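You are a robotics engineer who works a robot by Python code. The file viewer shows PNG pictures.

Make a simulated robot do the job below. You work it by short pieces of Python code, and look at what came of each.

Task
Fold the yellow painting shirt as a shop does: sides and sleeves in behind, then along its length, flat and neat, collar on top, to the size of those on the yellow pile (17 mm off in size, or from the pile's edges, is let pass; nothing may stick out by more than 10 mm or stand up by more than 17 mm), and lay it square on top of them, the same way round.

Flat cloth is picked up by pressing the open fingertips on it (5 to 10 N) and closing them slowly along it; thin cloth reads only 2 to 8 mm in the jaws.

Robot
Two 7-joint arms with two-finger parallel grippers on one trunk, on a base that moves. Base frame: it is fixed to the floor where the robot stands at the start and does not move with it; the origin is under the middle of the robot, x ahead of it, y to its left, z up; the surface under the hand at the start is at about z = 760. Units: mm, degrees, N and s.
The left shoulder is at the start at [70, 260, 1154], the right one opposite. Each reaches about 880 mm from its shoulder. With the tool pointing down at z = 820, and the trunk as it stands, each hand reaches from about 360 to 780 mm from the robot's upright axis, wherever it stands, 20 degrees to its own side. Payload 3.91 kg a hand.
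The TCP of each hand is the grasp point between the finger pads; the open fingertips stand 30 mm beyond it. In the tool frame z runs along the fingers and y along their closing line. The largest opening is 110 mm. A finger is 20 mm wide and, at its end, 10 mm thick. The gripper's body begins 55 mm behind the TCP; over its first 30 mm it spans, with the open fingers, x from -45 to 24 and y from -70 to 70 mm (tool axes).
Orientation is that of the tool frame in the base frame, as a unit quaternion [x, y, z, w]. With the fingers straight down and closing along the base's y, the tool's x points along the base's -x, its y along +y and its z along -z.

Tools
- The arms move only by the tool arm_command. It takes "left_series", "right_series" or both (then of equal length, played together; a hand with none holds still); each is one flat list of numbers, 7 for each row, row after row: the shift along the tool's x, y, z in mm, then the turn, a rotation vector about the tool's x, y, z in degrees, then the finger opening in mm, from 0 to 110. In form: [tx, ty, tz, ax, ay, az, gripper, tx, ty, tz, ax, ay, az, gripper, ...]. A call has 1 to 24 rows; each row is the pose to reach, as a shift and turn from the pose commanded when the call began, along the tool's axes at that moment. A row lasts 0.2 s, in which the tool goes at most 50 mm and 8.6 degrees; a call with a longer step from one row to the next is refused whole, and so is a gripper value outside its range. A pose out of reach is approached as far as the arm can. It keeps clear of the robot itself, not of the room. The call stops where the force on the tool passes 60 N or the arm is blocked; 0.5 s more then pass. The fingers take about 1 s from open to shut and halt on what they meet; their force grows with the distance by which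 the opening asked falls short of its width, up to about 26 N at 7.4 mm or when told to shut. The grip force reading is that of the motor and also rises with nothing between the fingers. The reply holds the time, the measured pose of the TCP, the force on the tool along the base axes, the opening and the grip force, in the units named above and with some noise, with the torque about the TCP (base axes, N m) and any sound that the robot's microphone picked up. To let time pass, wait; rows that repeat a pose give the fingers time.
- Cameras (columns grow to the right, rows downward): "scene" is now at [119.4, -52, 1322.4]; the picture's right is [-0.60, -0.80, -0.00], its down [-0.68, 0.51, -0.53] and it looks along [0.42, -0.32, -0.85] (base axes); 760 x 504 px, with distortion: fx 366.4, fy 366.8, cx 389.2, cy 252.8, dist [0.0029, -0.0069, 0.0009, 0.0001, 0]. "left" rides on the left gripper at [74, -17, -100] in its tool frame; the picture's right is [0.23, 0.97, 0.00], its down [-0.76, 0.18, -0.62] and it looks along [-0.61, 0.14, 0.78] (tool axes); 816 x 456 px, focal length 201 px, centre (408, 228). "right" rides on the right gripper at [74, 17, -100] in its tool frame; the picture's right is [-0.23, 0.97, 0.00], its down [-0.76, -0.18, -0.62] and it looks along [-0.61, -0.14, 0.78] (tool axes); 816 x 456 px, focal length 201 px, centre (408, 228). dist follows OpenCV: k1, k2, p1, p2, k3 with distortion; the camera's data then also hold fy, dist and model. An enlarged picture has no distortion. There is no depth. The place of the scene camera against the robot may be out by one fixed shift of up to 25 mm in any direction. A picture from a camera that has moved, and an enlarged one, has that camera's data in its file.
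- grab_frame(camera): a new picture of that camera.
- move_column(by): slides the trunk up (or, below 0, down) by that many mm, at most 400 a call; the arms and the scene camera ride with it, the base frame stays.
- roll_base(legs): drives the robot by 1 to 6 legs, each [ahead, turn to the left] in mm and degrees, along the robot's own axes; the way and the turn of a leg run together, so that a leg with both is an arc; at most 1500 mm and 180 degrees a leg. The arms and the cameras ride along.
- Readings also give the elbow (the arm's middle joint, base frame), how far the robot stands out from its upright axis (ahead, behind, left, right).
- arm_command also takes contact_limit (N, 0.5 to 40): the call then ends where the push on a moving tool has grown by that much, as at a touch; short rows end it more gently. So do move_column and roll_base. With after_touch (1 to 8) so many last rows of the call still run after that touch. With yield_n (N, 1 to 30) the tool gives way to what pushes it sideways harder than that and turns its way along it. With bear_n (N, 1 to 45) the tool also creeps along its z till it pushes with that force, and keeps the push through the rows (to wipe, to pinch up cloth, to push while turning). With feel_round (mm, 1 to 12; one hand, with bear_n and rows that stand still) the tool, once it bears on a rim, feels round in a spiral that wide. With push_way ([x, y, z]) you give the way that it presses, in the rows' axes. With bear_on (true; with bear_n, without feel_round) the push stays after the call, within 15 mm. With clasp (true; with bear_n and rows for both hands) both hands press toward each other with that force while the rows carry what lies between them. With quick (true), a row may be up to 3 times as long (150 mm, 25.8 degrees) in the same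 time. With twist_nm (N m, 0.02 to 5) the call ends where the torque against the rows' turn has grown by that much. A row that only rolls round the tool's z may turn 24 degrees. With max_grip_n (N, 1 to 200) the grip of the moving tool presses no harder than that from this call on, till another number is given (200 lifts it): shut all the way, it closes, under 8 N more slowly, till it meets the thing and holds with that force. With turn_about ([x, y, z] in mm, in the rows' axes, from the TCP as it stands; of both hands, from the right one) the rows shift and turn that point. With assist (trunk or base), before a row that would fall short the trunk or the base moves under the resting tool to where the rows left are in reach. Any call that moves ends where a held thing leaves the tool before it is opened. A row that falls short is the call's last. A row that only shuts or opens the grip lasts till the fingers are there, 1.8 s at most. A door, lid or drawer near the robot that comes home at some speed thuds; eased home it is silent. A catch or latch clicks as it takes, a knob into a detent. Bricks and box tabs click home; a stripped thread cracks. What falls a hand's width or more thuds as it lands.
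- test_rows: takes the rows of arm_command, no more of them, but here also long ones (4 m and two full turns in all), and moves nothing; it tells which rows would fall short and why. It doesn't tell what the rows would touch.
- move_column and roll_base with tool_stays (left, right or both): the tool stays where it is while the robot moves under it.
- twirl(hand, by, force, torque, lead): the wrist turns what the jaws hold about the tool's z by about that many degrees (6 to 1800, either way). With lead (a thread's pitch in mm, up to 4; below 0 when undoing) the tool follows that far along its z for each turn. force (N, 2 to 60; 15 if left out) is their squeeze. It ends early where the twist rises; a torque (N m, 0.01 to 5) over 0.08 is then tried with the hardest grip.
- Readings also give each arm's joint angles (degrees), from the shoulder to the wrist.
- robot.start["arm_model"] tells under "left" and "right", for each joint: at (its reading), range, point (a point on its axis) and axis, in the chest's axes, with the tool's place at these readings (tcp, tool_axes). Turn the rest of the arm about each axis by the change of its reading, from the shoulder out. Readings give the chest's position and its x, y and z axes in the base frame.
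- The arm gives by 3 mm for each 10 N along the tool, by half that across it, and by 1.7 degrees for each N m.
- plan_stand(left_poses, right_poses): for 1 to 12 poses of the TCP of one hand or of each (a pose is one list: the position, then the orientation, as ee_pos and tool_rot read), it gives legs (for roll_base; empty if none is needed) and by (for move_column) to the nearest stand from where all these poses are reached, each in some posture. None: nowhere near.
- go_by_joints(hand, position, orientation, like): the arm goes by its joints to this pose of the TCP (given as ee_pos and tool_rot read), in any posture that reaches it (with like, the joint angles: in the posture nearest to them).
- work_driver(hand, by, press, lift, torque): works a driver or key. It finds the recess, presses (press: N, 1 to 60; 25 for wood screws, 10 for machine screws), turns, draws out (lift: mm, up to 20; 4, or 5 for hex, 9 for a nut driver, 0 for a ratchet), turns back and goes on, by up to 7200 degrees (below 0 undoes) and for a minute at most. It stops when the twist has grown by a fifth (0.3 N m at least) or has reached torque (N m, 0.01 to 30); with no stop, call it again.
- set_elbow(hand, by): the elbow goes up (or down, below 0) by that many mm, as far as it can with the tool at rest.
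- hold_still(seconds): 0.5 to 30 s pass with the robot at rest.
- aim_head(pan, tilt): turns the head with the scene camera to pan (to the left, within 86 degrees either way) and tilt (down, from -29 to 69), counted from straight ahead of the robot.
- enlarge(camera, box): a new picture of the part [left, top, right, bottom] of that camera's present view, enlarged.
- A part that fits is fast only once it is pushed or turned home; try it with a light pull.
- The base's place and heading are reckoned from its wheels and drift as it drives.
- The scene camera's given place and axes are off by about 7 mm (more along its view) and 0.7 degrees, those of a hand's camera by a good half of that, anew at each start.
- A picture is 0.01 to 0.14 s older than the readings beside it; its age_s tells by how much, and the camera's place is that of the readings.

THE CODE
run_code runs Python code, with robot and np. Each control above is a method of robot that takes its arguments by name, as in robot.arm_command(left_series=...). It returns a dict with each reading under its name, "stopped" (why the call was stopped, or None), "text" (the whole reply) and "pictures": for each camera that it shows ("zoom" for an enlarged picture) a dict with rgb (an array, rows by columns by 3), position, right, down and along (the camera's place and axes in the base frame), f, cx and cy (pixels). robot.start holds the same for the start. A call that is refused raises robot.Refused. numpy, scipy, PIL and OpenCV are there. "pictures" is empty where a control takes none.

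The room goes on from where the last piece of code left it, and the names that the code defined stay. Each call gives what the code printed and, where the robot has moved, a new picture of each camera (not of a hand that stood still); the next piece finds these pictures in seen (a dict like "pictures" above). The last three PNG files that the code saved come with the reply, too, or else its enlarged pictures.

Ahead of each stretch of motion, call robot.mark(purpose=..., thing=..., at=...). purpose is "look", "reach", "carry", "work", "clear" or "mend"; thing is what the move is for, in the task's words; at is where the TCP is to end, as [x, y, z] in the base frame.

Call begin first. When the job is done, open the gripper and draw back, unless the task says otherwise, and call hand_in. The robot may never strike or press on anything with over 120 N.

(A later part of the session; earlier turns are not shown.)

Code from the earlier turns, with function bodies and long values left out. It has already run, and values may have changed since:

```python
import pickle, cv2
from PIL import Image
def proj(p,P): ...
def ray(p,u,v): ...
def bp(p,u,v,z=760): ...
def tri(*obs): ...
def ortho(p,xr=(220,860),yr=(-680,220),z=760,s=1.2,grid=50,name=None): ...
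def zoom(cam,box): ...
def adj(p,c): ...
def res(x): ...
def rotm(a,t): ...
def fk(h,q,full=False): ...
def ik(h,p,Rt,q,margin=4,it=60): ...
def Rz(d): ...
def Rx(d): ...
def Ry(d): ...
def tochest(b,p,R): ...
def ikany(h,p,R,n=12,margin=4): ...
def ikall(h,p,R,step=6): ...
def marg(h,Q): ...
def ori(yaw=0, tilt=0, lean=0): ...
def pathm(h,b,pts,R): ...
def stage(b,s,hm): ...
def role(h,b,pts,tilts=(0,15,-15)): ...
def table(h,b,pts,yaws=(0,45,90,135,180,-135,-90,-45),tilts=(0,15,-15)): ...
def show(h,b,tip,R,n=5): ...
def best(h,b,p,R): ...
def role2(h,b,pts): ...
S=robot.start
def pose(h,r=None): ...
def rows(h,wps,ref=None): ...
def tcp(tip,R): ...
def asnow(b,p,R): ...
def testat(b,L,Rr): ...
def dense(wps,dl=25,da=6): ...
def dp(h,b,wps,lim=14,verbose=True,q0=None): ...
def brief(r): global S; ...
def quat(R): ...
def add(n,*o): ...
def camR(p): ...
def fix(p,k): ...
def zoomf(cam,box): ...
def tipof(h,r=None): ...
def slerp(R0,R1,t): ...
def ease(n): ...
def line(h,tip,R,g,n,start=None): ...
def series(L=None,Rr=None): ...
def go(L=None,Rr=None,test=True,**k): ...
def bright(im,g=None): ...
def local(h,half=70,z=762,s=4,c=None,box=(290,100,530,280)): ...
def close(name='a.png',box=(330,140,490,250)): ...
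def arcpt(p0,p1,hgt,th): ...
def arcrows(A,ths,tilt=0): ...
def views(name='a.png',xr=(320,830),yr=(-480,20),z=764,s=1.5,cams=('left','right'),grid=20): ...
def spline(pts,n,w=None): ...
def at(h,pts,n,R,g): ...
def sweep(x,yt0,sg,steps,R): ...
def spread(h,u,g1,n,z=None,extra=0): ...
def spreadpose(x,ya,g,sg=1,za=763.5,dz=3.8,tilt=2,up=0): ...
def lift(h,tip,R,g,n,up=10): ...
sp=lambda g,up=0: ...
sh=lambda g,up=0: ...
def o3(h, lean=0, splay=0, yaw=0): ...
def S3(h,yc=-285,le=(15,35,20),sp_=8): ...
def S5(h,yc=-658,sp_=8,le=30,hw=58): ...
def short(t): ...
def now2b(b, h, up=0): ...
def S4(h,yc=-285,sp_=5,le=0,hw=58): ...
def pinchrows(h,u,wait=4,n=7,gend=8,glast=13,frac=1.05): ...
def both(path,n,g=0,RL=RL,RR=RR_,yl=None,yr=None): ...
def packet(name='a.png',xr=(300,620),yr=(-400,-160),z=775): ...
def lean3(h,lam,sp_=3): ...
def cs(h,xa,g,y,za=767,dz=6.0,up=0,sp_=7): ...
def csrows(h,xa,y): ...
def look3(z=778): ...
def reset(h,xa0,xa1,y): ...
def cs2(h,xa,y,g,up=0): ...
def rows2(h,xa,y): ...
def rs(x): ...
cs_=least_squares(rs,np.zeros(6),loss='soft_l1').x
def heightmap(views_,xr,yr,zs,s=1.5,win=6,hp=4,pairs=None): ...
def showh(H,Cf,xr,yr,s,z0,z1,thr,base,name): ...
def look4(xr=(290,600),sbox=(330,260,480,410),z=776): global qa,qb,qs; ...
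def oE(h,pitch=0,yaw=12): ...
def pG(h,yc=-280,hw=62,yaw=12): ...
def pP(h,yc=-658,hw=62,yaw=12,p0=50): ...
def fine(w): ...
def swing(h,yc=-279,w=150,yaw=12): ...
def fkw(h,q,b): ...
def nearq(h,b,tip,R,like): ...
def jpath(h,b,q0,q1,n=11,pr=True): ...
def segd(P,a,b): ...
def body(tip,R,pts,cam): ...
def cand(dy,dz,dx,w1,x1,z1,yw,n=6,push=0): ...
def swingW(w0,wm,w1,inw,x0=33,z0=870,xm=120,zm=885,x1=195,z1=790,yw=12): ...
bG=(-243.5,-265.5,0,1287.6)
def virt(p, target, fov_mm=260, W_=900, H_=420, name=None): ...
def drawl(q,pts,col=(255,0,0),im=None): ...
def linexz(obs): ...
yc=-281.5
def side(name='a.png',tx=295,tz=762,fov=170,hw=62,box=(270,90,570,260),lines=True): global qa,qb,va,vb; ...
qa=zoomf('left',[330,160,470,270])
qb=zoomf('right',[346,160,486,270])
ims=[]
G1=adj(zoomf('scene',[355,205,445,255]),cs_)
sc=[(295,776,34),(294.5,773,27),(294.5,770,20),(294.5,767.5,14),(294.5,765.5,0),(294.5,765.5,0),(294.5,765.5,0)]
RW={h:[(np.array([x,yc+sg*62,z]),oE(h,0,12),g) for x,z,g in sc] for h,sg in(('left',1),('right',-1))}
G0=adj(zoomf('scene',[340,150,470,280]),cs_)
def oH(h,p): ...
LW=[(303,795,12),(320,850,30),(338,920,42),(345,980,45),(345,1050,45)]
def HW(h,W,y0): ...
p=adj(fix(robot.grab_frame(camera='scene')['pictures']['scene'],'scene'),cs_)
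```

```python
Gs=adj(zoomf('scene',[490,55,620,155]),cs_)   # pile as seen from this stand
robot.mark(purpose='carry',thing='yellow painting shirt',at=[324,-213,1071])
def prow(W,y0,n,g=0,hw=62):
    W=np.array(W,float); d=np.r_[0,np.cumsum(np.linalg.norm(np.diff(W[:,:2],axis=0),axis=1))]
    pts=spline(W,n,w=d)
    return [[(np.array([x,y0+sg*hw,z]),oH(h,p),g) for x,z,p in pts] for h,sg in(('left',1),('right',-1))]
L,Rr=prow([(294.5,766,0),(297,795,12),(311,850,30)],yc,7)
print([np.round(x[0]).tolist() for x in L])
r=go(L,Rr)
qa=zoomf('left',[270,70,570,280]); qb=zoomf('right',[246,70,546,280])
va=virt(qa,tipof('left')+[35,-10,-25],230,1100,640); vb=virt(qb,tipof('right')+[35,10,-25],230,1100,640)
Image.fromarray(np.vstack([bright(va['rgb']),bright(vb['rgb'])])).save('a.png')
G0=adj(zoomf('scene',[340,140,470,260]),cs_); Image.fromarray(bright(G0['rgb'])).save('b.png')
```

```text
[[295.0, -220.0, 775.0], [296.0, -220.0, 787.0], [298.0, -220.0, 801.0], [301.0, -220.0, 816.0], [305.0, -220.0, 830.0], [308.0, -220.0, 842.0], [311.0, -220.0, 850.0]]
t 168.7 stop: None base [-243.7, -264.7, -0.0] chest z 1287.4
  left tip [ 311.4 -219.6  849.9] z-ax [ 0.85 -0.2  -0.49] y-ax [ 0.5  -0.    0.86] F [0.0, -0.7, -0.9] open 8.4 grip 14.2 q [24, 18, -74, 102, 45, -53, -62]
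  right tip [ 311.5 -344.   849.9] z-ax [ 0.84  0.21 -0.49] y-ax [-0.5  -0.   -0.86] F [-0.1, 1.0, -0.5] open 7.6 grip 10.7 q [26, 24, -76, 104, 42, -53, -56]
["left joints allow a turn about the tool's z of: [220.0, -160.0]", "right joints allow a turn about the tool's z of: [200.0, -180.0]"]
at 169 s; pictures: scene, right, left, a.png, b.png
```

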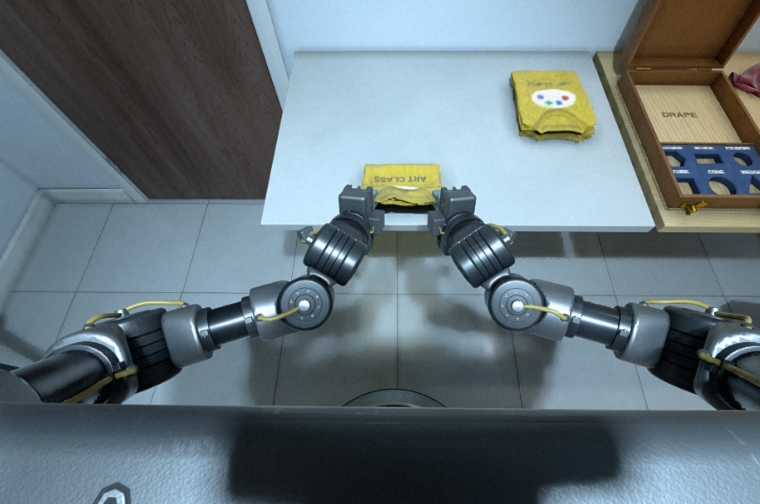

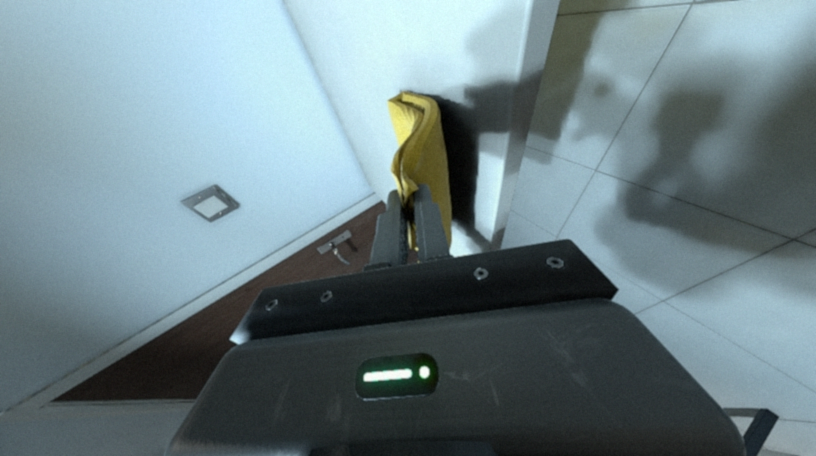

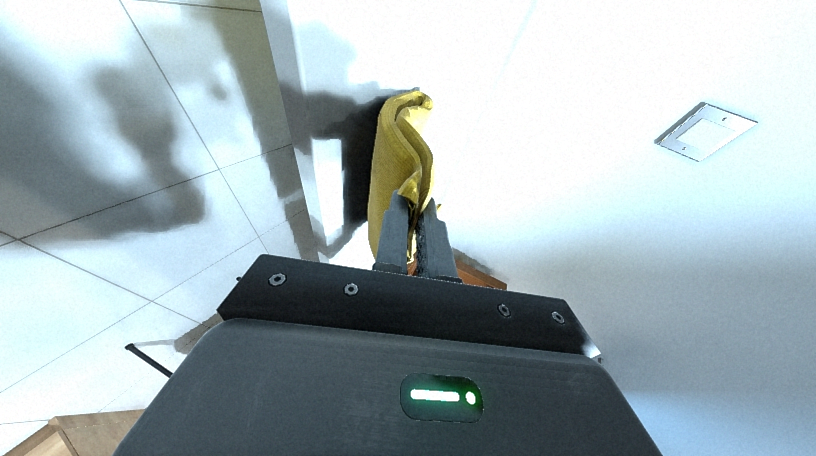

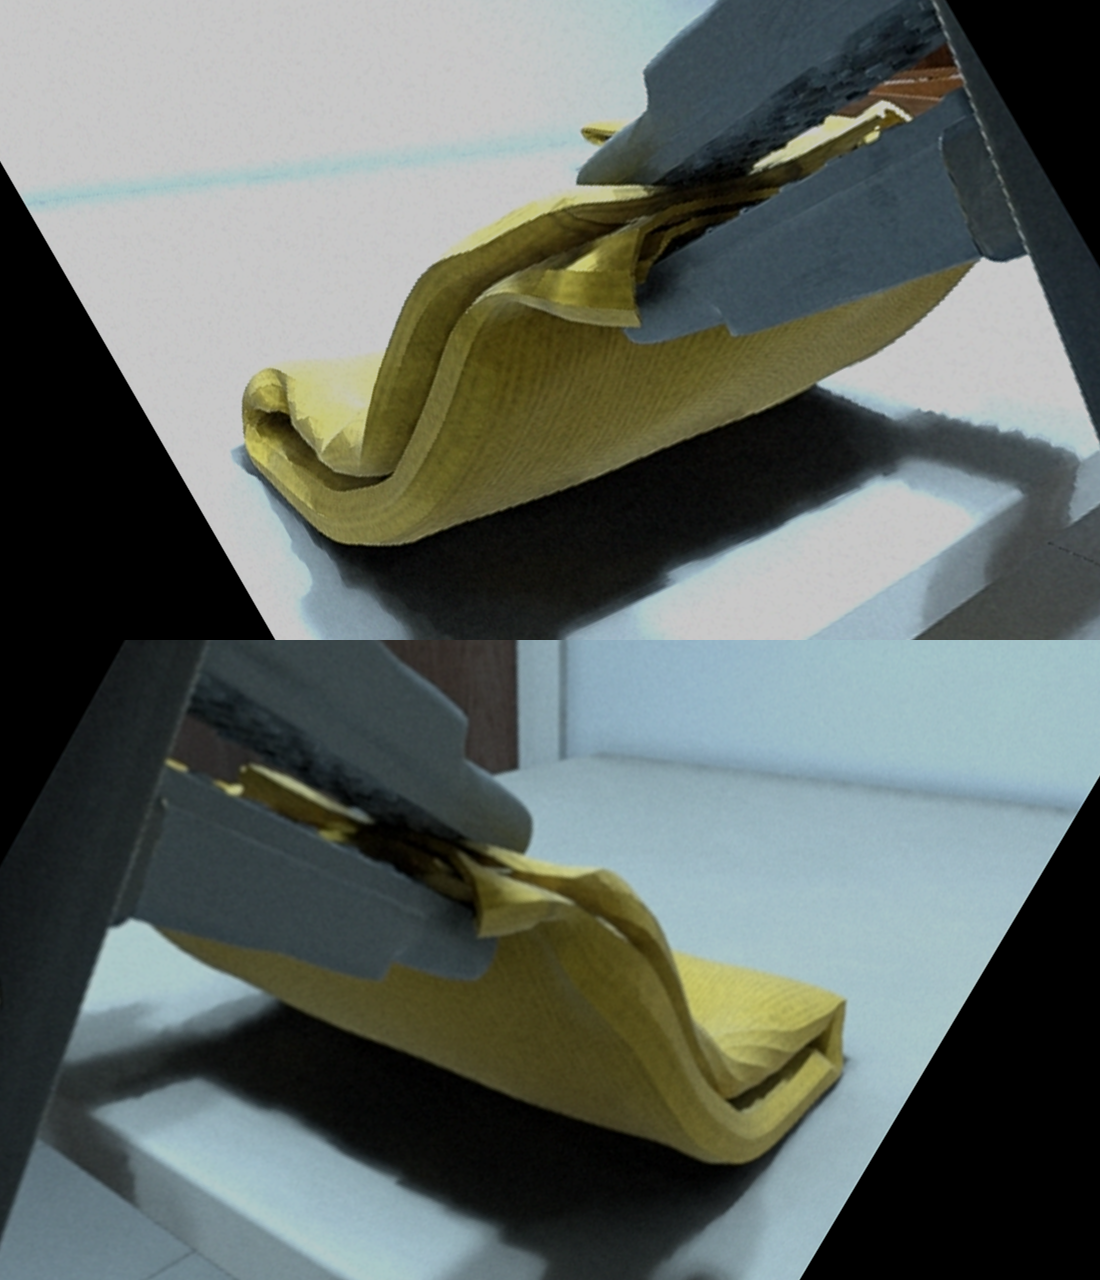

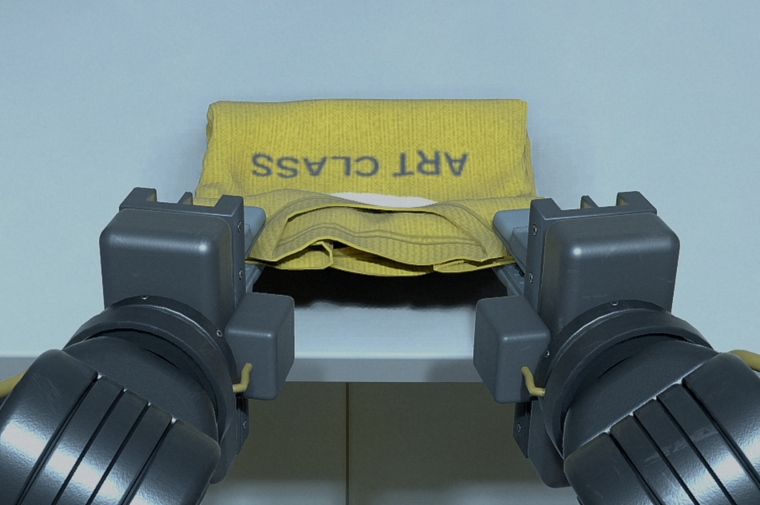

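```python
L,Rr=prow([(311,850,30),(328,915,41),(338,980,45),(340,1050,45)],yc,12)
r=go(L,Rr)
qa=zoomf('left',[230,60,630,300]); qb=zoomf('right',[186,60,586,300])
va=virt(qa,tipof('left')+[10,-10,-70],380,1000,700); vb=virt(qb,tipof('right')+[10,10,-70],380,1000,700)
Image.fromarray(np.hstack([bright(va['rgb']),bright(vb['rgb'])])).save('a.png')
```

```text
t 172.3 stop: None base [-243.7, -264.7, -0.0] chest z 1287.1
  left tip [ 339.7 -219.4 1050.1] z-ax [ 0.69 -0.21 -0.69] y-ax [0.71 0.   0.7 ] F [0.2, -0.6, -1.0] open 8.4 grip 14.0 q [29, -2, -31, 118, 4, -100, -65]
  right tip [ 339.6 -343.9 1049.8] z-ax [ 0.69  0.21 -0.69] y-ax [-0.71  0.   -0.71] F [-0.2, 0.6, -0.9] open 7.6 grip 10.8 q [25, -8, -18, 121, -7, -100, -69]
["left joints allow a turn about the tool's z of: [100.0, -260.0]", "right joints allow a turn about the tool's z of: [260.0, -40.0]"]
at 174 s; pictures: scene, right, left, a.png
```

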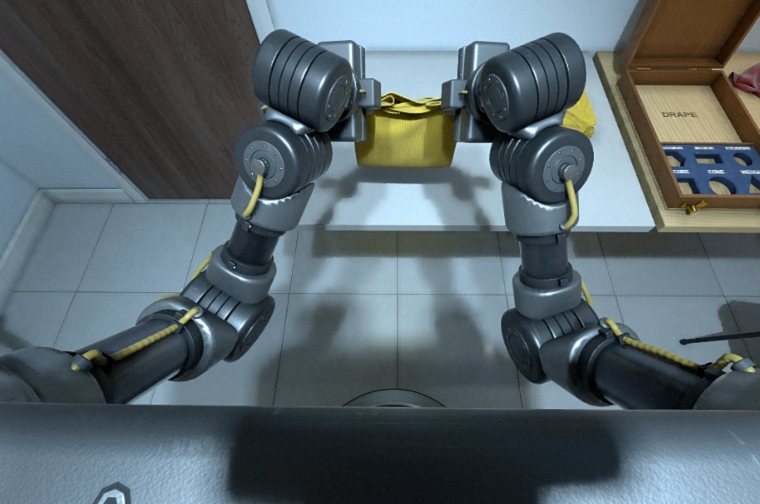

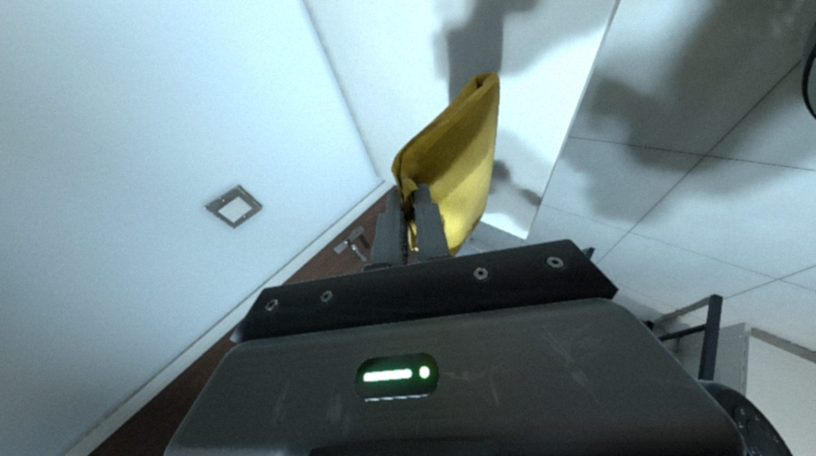

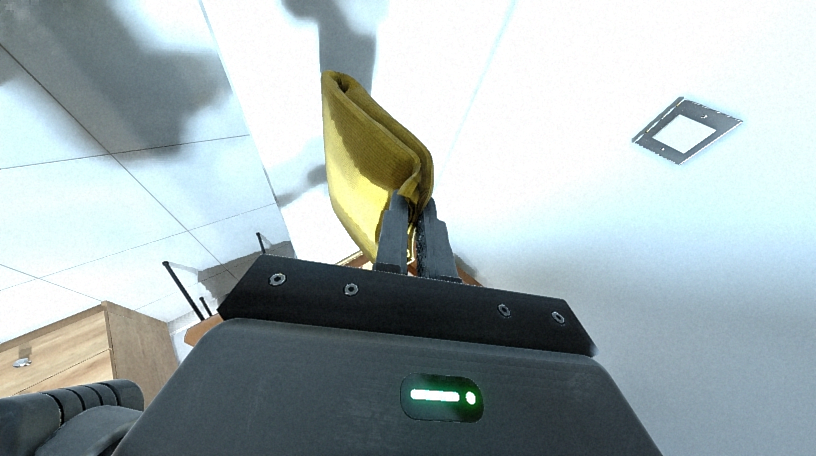

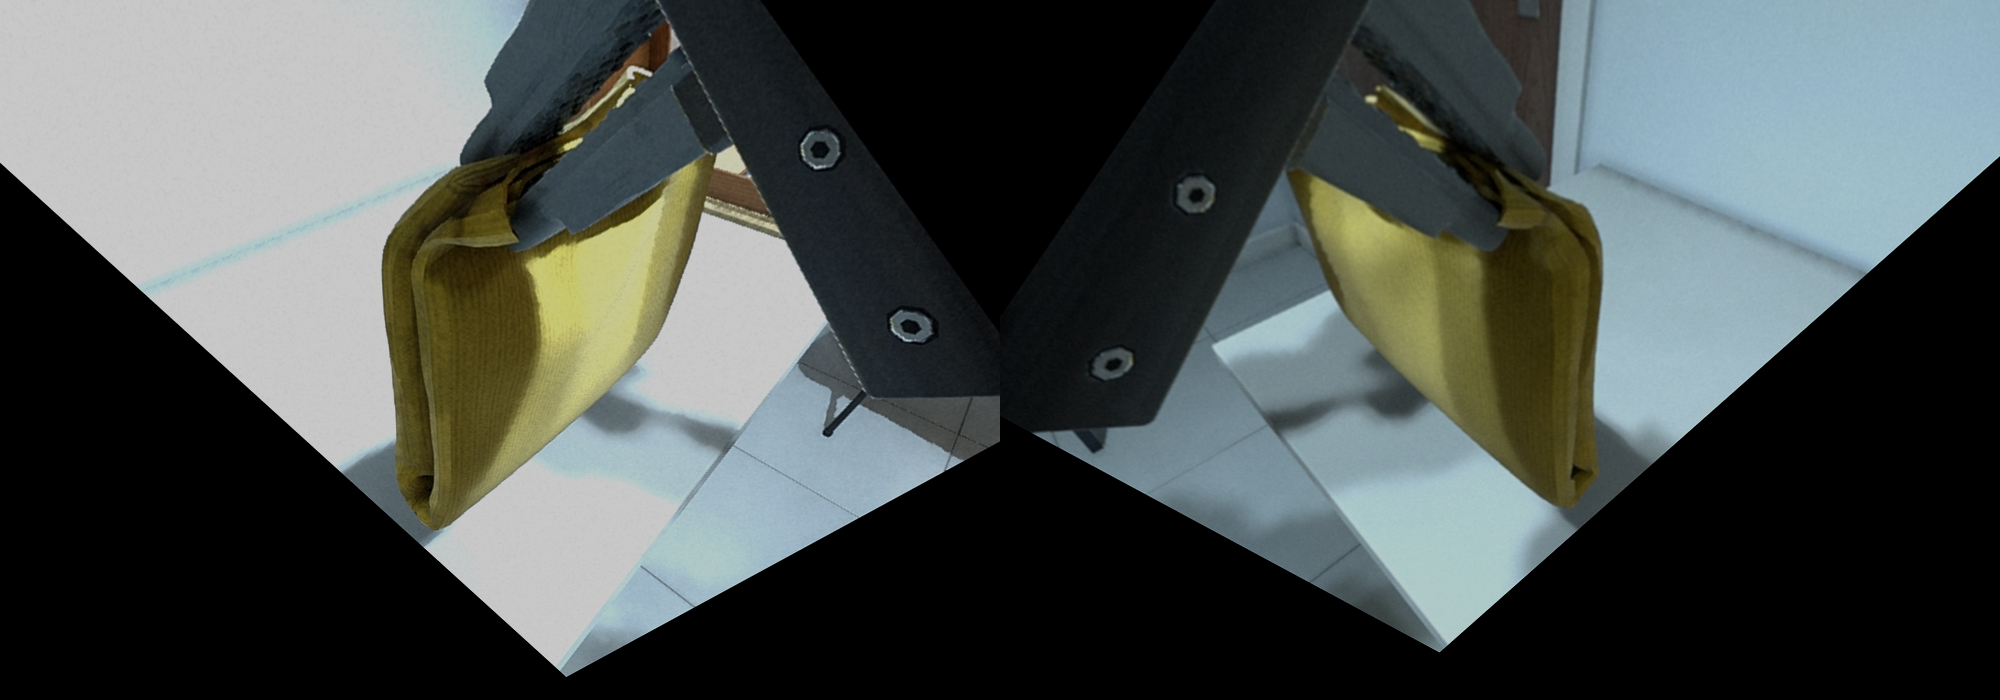

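```python
print(S['left_elbow'],S['right_elbow'],S['stands out'])
G0=adj(zoomf('scene',[330,70,480,190]),cs_)
p=adj(fix(robot.grab_frame(camera='scene')['pictures']['scene'],'scene'),cs_)
print(tri((va,430,524),(p,358,165)),tri((vb,570,503),(p,451,165)))
st=robot.start['pictures']['scene']
Image.fromarray(bright(st['rgb'])).resize((1140,756),Image.LANCZOS).save('a.png')
z1=zoom('scene',[590,0,760,240]); Image.fromarray(bright(z1['rgb'])).save('b.png')
```

```text
[31.0, -37.0, 971.0] [7.0, -466.0, 960.0] [600.0, 280.0, 320.0, 320.0]
(array([ 359.35303348, -191.96446454,  883.24269628]), [4.0, 4.0]) (array([ 364.08407517, -366.85686936,  881.99000237]), [6.1, 6.1])
at 175 s; pictures: a.png, b.png
```

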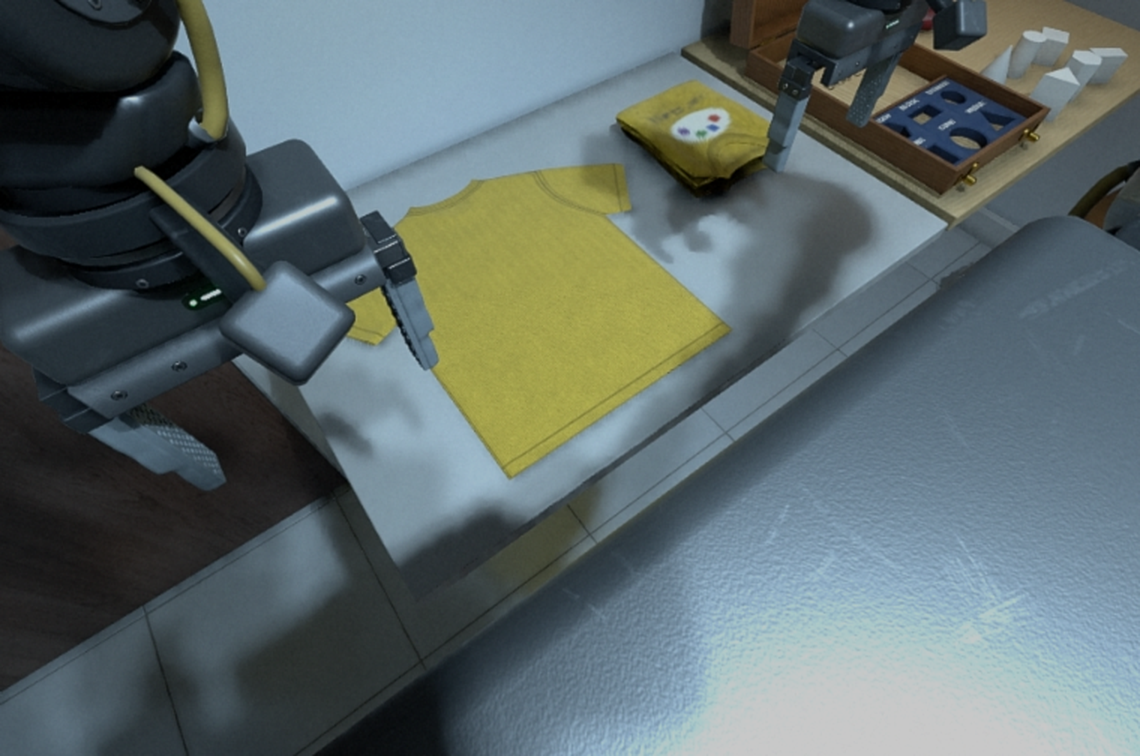

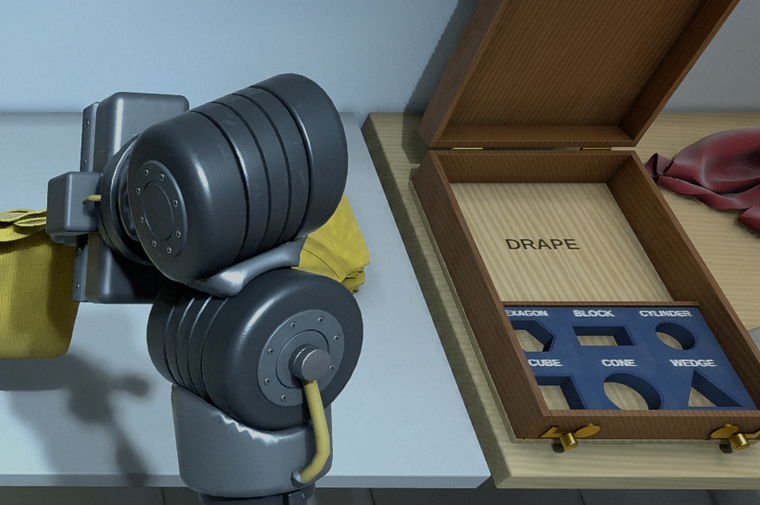

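```python
from scipy.optimize import fsolve
X,Y,a=253.7,380,60
th,s_=fsolve(lambda v:[2*a*np.sin(v[0])/v[0]+v[1]*np.cos(v[0])-X,2*a*(1-np.cos(v[0]))/v[0]+v[1]*np.sin(v[0])-Y],[1.1,350])
th=np.degrees(th); print(th,s_)
robot.mark(purpose='carry',thing='yellow painting shirt',at=[573,-593,1071])
r=brief(robot.roll_base(legs=[[a,-round(th,1)],[round(s_,1),0],[a,round(th,1)]]))
print(r['text'][:300])
```

```text
63.8453345998999 356.2575128800573
t 182.8 stop: None base [4.2, -645.1, -0.9] chest z 1287.1
  left tip [ 591.6 -607.5 1049.8] z-ax [ 0.69 -0.22 -0.69] y-ax [ 0.71 -0.01  0.71] F [-0.4, -0.6, -0.8] open 8.2 grip 13.7 q [29, -2, -31, 118, 4, -100, -65]
  right tip [ 589.6 -731.6 1049.7] z-ax [ 0.7   0.2  -0.69] y-ax [-0.7   0.01 -0.71] F [0.1, 1.1, -0.3] open 7.6 grip 11.0 q [25, -8, -18, 121, -7, -100, -69]
t: 182.8
left_ee_pos: [570.9, -600.9, 1070.5]
left_tool_rot: [0.682, 0.616, 0.199, 0.34]
left_contact_force: [-0.4, -0.6, -0.8]
left_moment: [0.06, -0.11, 0.05]
left_opening: 8.2
left_grip_force: 13.7
left_joint angles: [29.3, -2.1, -31.0, 118.5, 3.9, -99.9, -64.6]
left_elbow: [286.0, -418.0, 971.0]
at 183 s; pictures: scene, right, left
```

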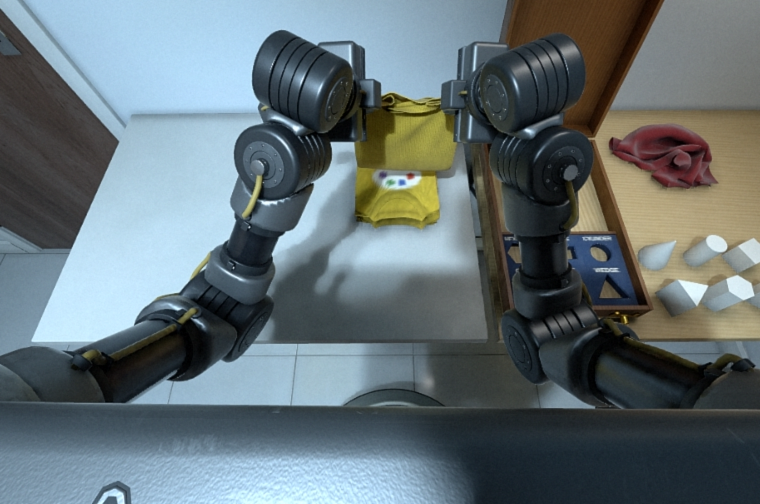

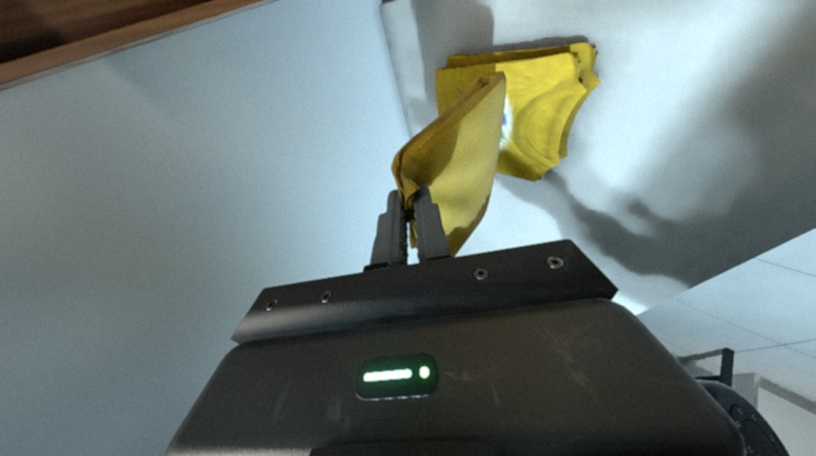

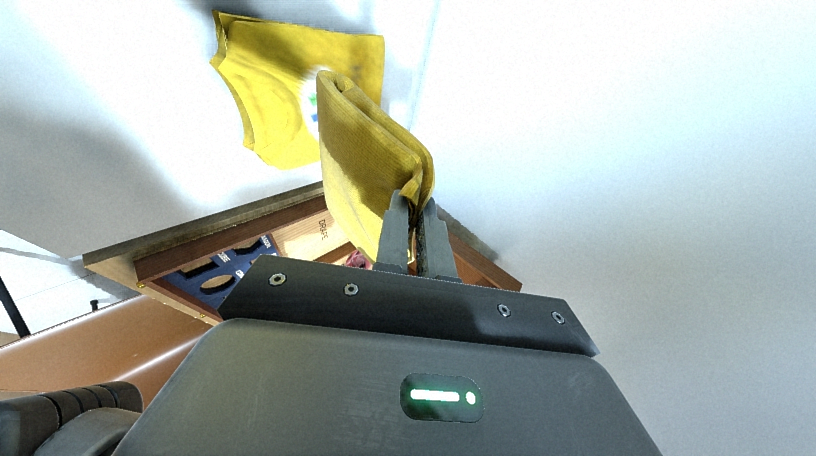

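```python
Ps=adj(zoomf('scene',[335,140,465,240]),cs_)
Pa=zoomf('left',[180,0,500,180]); Pb=zoomf('right',[350,20,670,200])
Image.fromarray(np.hstack([bright(ortho(p,xr=(500,800),yr=(-790,-540),z=790,s=2.6,grid=20)) for p in(Pa,Ps,Pb)])).save('a.png')
Image.fromarray(np.vstack([bright(Pa['rgb']),bright(Pb['rgb'])])).save('b.png')
Image.fromarray(bright(Ps['rgb'])).save('c.png')
```

```text
at 188 s; pictures: a.png, b.png, c.png
```

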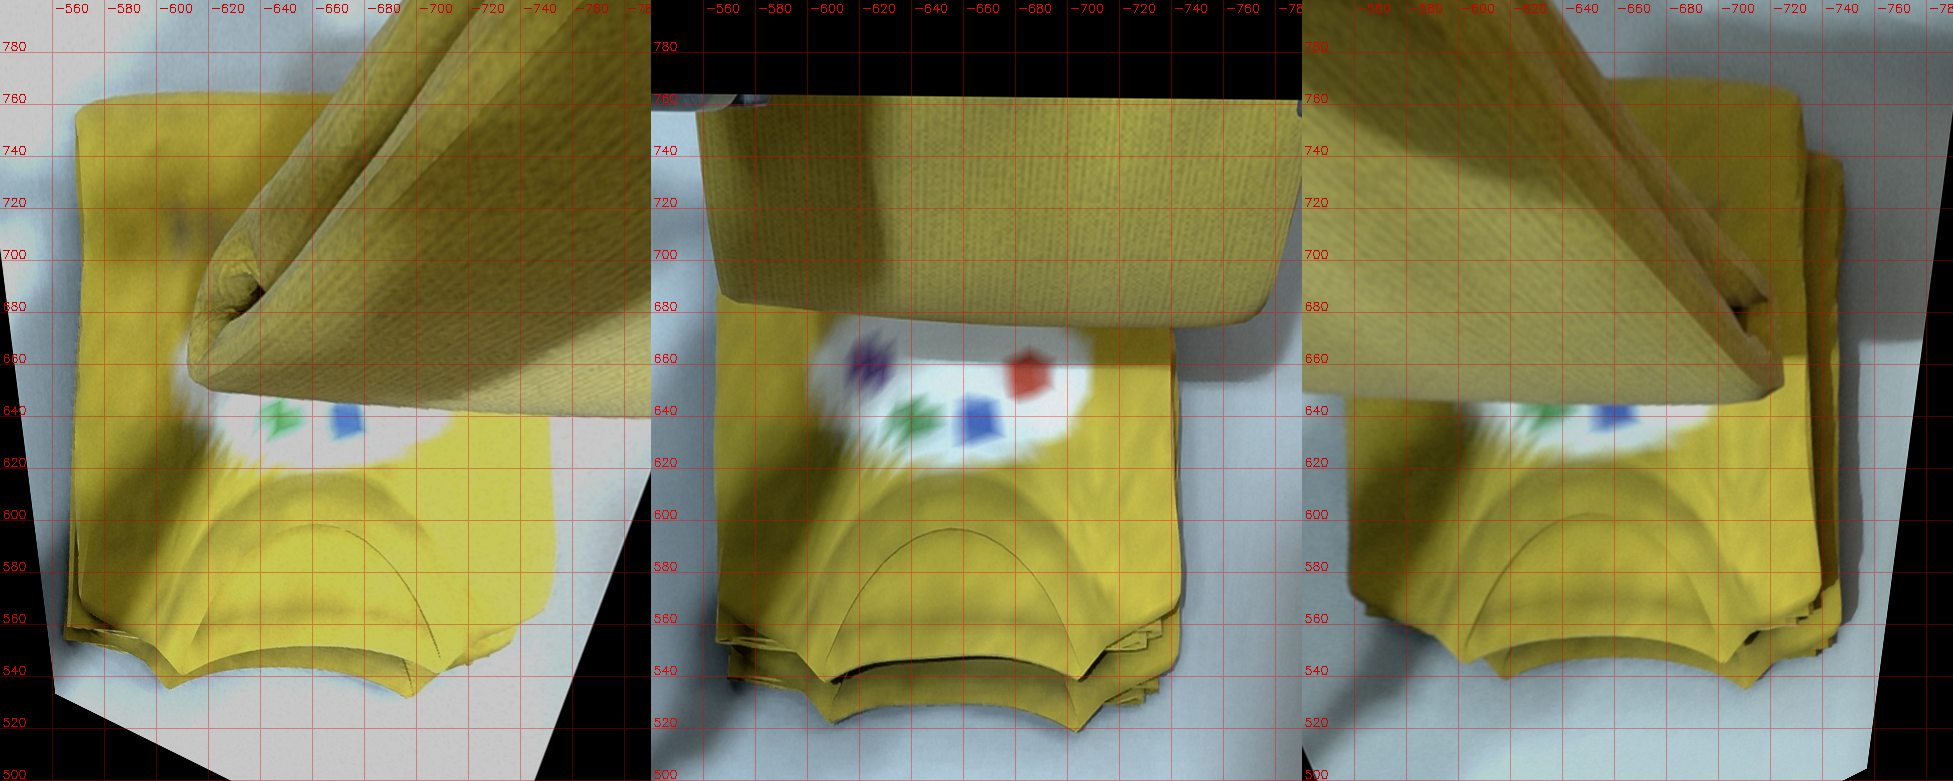

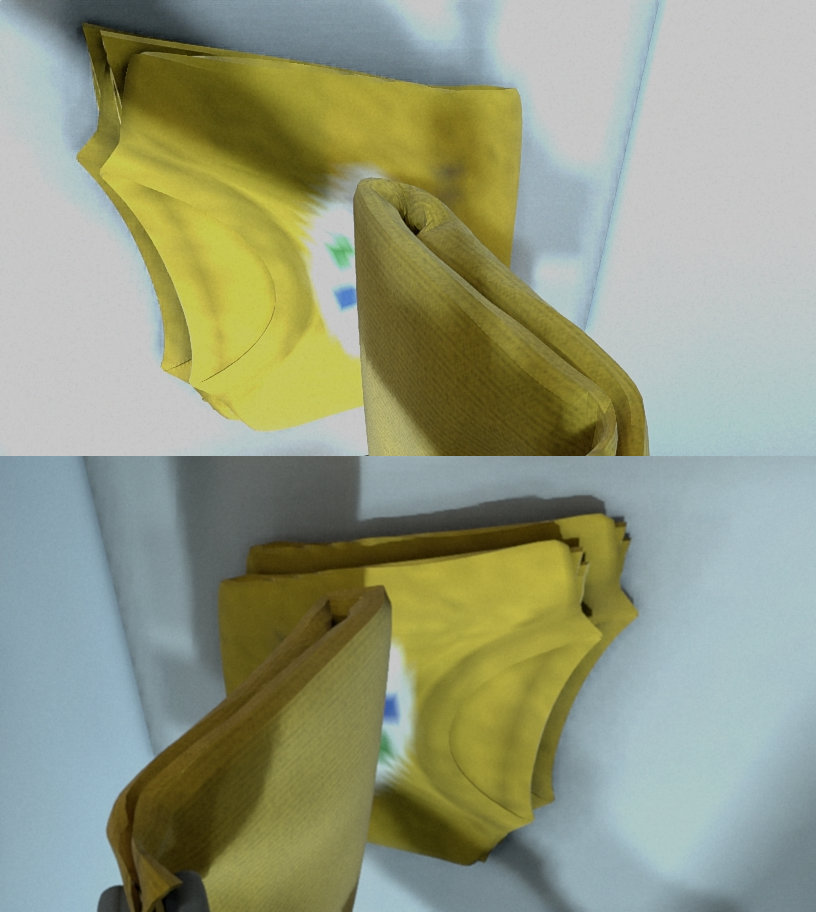

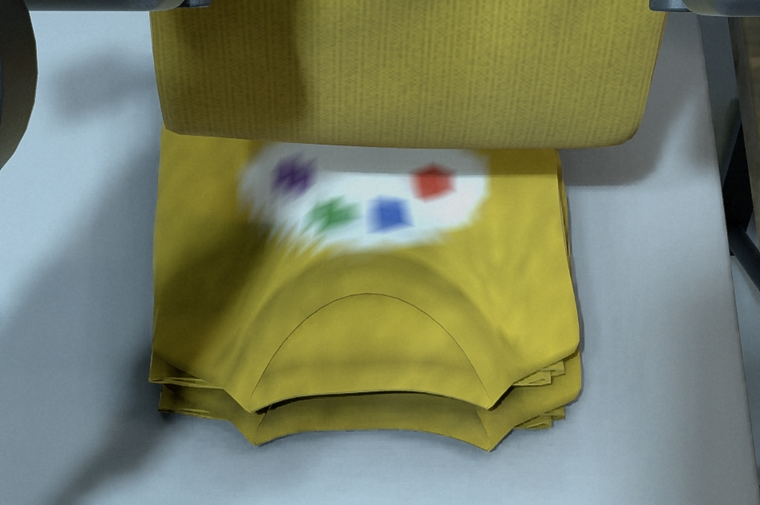

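```python
for n,obs in dict(colL=[(Pa,101,174),(Pb,532,365),(Ps,254,412)],colR=[(Pa,192,384),(Pb,601,177),(Ps,492,408)],
    colL2=[(Pa,77,157),(Pb,554,343),(Ps,259,446)],colR2=[(Pa,163,368),(Pb,638,158),(Ps,489,450)],
    green=[(Pa,342,251),(Pb,383,291),(Ps,332,214)],blue=[(Pa,347,297),(Pb,389,252),(Ps,390,215)]).items():
    X,e=tri(*obs); print(n,X.round(1),e,'  L+R',tri(*obs[:2])[0].round(1))
pl=fix(robot.grab_frame(camera='left')['pictures']['left'],'left'); pr=fix(robot.grab_frame(camera='right')['pictures']['right'],'right')
ps=adj(fix(robot.grab_frame(camera='scene')['pictures']['scene'],'scene'),cs_)
print('table corner',tri((pl,84,258),(ps,499,340)),bp(ps,499,340,760).round())
print('box near-left top',tri((pl,137,260),(ps,513,307)))
print('lid top corner ray',[ (pl['position']+ray(pl,521,287)*(y-pl['position'][1])/ray(pl,521,287)[1]).round() for y in(-830,-860)])
print('hinge',bp(p,623,68,820).round(), 'lid left edge', [bp(p,647,0,z).round() for z in(900,950,1000)])
print('cams',pl['position'].round(),pr['position'].round(),ps['position'].round())
Image.fromarray(np.vstack([bright(zoom('left',[60,160,560,440])['rgb']),bright(zoom('right',[0,0,420,236])['rgb'])])).save('a.png')
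```

```text
colL [ 540.7 -607.7  793.6] [1.3, 4.8, 4.5]   L+R [ 542.1 -607.6  798.3]
colR [ 542.1 -705.9  792.1] [1.9, 3.7, 3.8]   L+R [ 543.3 -705.7  796.2]
colL2 [ 537.7 -609.   770.7] [1.2, 4.2, 3.9]   L+R [ 539.  -609.   775.2]
colR2 [ 534.2 -705.9  771.5] [2.0, 3.3, 3.5]   L+R [ 535.3 -705.8  775.8]
green [ 635.1 -641.5  799.7] [1.4, 2.7, 3.2]   L+R [ 635.6 -642.   802.4]
blue [ 634.1 -666.4  800. ] [1.5, 2.5, 3.2]   L+R [ 634.6 -666.8  802.7]
table corner (array([ 303.44267198, -842.09972381,  745.8367736 ]), [0.3, 0.3]) [ 300. -838.  760.]
box near-left top (array([ 350.53461562, -860.10301544,  775.57709533]), [9.3, 9.3])
lid top corner ray [array([ 822., -830., 1196.]), array([ 851., -860., 1204.])]
hinge [ 731. -838.  820.] lid left edge [array([ 886., -900.,  900.]), array([ 791., -839.,  950.]), array([ 697., -779., 1000.])]
cams [ 500. -506. 1113.] [ 497. -828. 1120.] [ 133. -640. 1431.]
at 188 s; pictures: a.png
```

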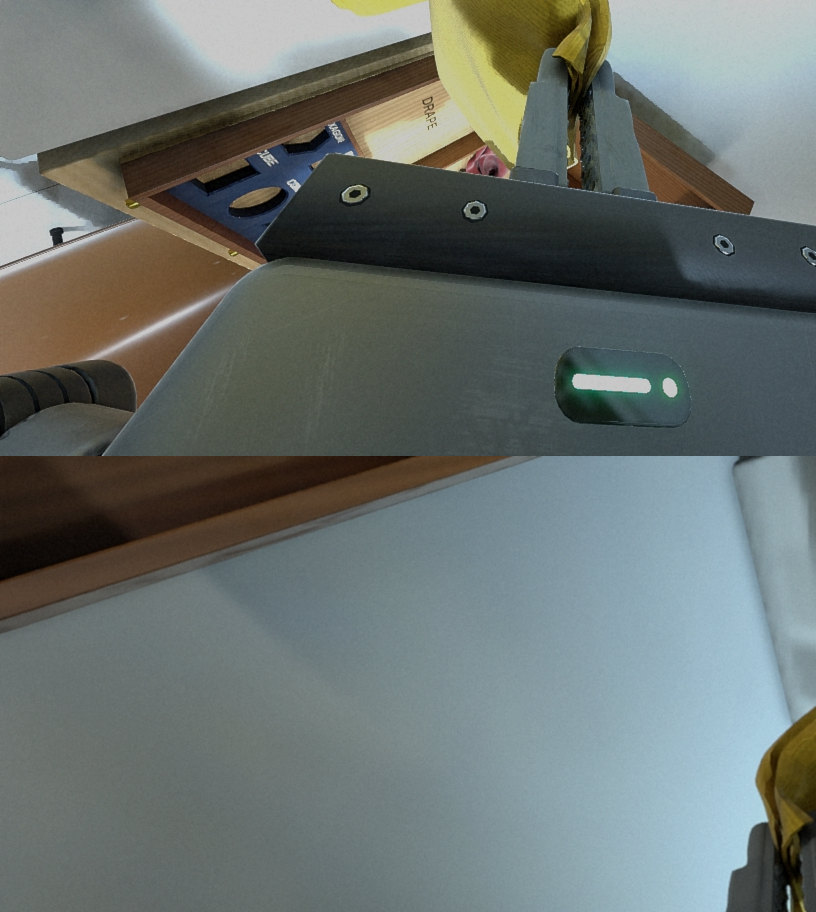

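```python
PY,PH=-656.0,0.5
def dpose(h,x,z,p,y0=None,hd=None):
    sg=1 if h=='left' else -1; y0=PY if y0 is None else y0; hd=PH if hd is None else hd
    return np.array([584,y0,0])+Rz(hd)@np.array([x-584,sg*62.1,z]),Rz(hd)@oH(h,p)
DW=[(742,985,50),(736,964,48),(695,935,43),(630,885,34),(597,842,27),(584,810,22),(540,820,22)]
bP=(S['chest position'][0],S['chest position'][1],S['robot x, y, heading'][2],S['chest position'][2])
print(short(testat(bP,[dpose('left',*w) for w in DW],[dpose('right',*w) for w in DW])))
robot.mark(purpose='carry',thing='yellow painting shirt',at=[723,-586,1008])
RW={}
n=12; u=np.sin(np.pi*(np.arange(n)+.6)/(n+.2)); u=np.cumsum(u)/u.sum()
for h in('left','right'):
    t0=tipof(h);R0=pose(h)[1]; t1,R1=dpose(h,*DW[0])
    RW[h]=[(t0+(t1-t0)*s+[0,0,14*np.sin(np.pi*s)],slerp(R0,R1,s),0) for s in u]
r=go(RW['left'],RW['right'])
def side2(off=(10,10,-90),fov=400,W_=950,H_=750,bl=(230,20,630,300)):
    global qa,qb,va,vb
    qa=zoomf('left',list(bl)); qb=zoomf('right',[816-bl[2],bl[1],816-bl[0],bl[3]])
    va=virt(qa,tipof('left')+[off[0],-off[1],off[2]],fov,W_,H_); vb=virt(qb,tipof('right')+list(off),fov,W_,H_)
    Image.fromarray(np.hstack([bright(va['rgb']),bright(vb['rgb'])])).save('a.png')
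side2(bl=(150,0,600,260))
Ps=adj(zoomf('scene',[335,90,465,240]),cs_); Image.fromarray(bright(Ps['rgb'])).save('b.png')
```

```text
every row is in reach
t 190.5 stop: None base [4.3, -645.1, -0.9] chest z 1287.1
  left tip [ 741.7 -593.1  984.9] z-ax [ 0.63 -0.21 -0.75] y-ax [0.77 0.01 0.64] F [0.0, -0.8, -0.9] open 8.2 grip 13.4 q [39, -11, -12, 81, 0, -80, -78]
  right tip [ 742.9 -716.7  984.8] z-ax [ 0.63  0.22 -0.75] y-ax [-0.76 -0.   -0.64] F [-0.2, 0.7, -0.1] open 7.6 grip 11.6 q [39, -12, -8, 80, -8, -79, -75]
["left joints allow a turn about the tool's z of: [250.0, -40.0]", "right joints allow a turn about the tool's z of: [40.0, -250.0]"]
at 192 s; pictures: scene, right, left, a.png, b.png
```

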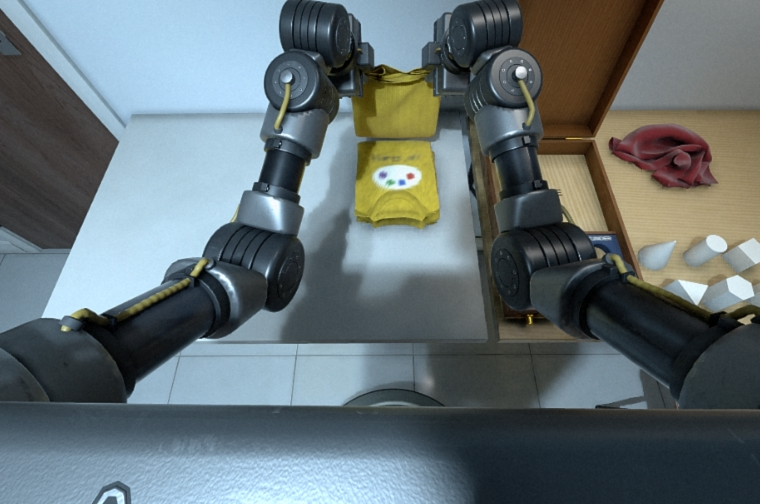

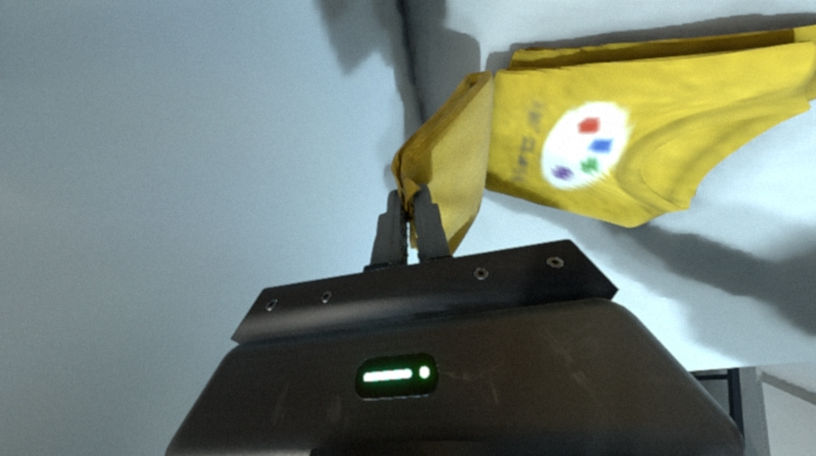

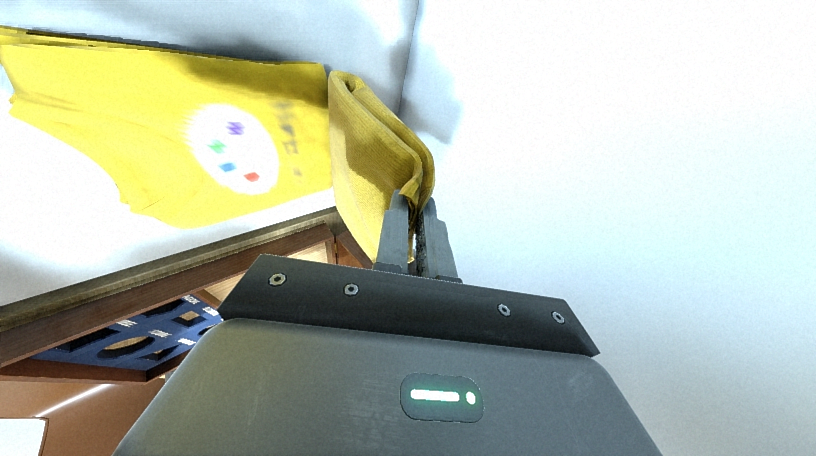

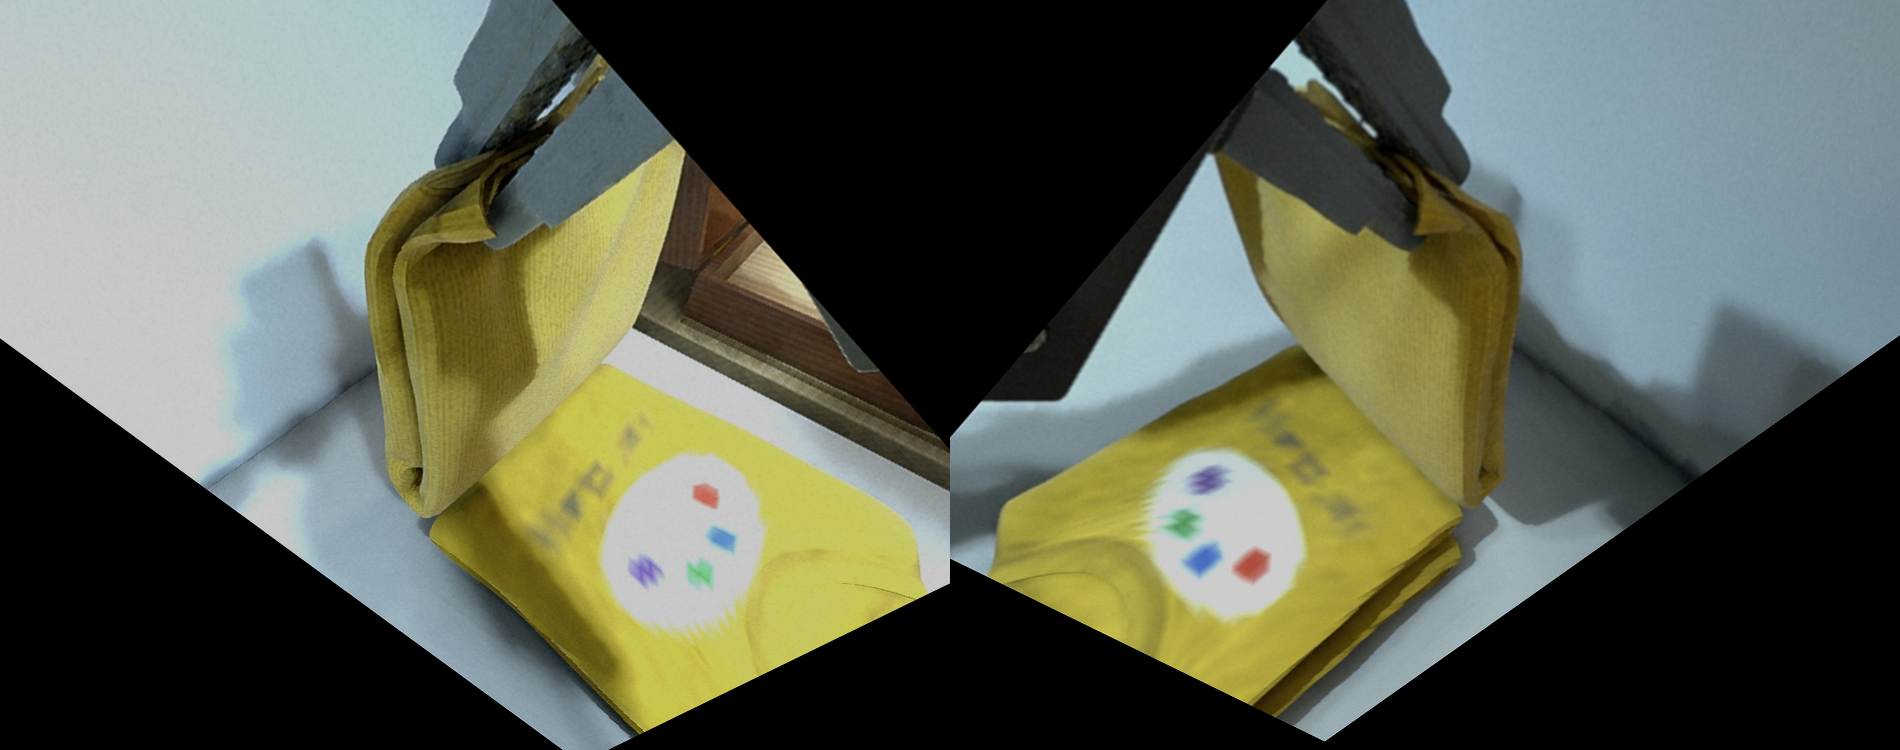

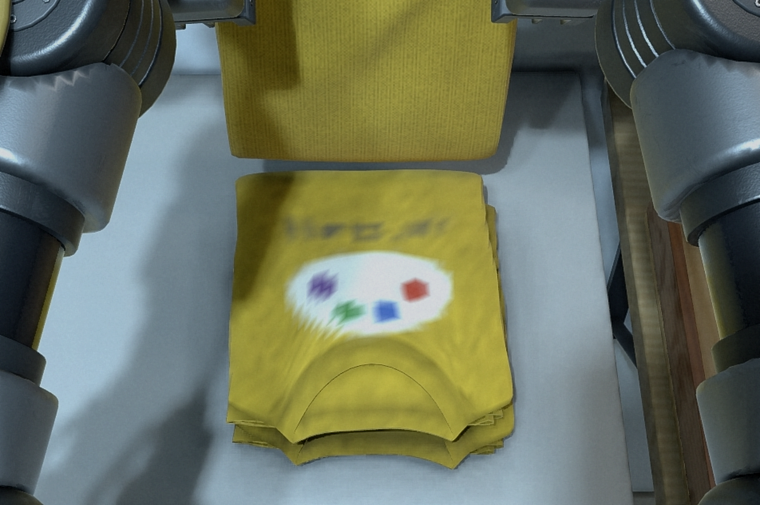

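```python
Ppile=Ps; Pa2,Pb2=qa,qb
def drows(W,n,g=0):
    W=np.array(W,float); d=np.r_[0,np.cumsum(np.linalg.norm(np.diff(W[:,:2],axis=0),axis=1))]
    pts=spline(W,n,w=d); print(np.round(pts).tolist())
    return [[(*dpose(h,*w),g) for w in pts] for h in('left','right')]
robot.mark(purpose='carry',thing='yellow painting shirt',at=[557,-588,821])
L,Rr=drows([(742,985,50),(735,964,48),(696,932,43),(632,880,34)],13)
r=go(L,Rr)
side2(off=(50,10,-55),fov=330,H_=650,bl=(180,0,600,280))
Ps=adj(zoomf('scene',[335,115,465,240]),cs_); Image.fromarray(bright(Ps['rgb'])).save('b.png')
Image.fromarray(np.hstack([bright(ortho(p,xr=(500,800),yr=(-790,-540),z=797,s=2.6,grid=20)) for p in(Pa2,Ppile,Pb2)])).save('c.png')
```

```text
[[740.0, 978.0, 49.0], [737.0, 969.0, 48.0], [732.0, 959.0, 47.0], [723.0, 950.0, 46.0], [711.0, 942.0, 45.0], [698.0, 933.0, 43.0], [685.0, 925.0, 42.0], [673.0, 916.0, 40.0], [662.0, 907.0, 39.0], [653.0, 899.0, 37.0], [644.0, 891.0, 36.0], [637.0, 885.0, 35.0], [632.0, 880.0, 34.0]]
t 195.3 stop: None base [4.3, -645.1, -0.9] chest z 1287.5
  left tip [ 631.5 -593.   880.4] z-ax [ 0.81 -0.2  -0.55] y-ax [0.56 0.   0.83] F [0.6, -0.8, -1.0] open 8.2 grip 13.1 q [15, 2, -36, 98, 20, -55, -78]
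  right tip [ 631.7 -717.9  880.1] z-ax [ 0.81  0.21 -0.55] y-ax [-0.56 -0.01 -0.83] F [-0.6, 0.7, -0.2] open 7.6 grip 11.4 q [14, 3, -32, 98, 12, -54, -76]
["left joints allow a turn about the tool's z of: [250.0, -30.0]", "right joints allow a turn about the tool's z of: [30.0, -240.0]"]
at 195 s; pictures: scene, right, left, a.png, b.png, c.png
```

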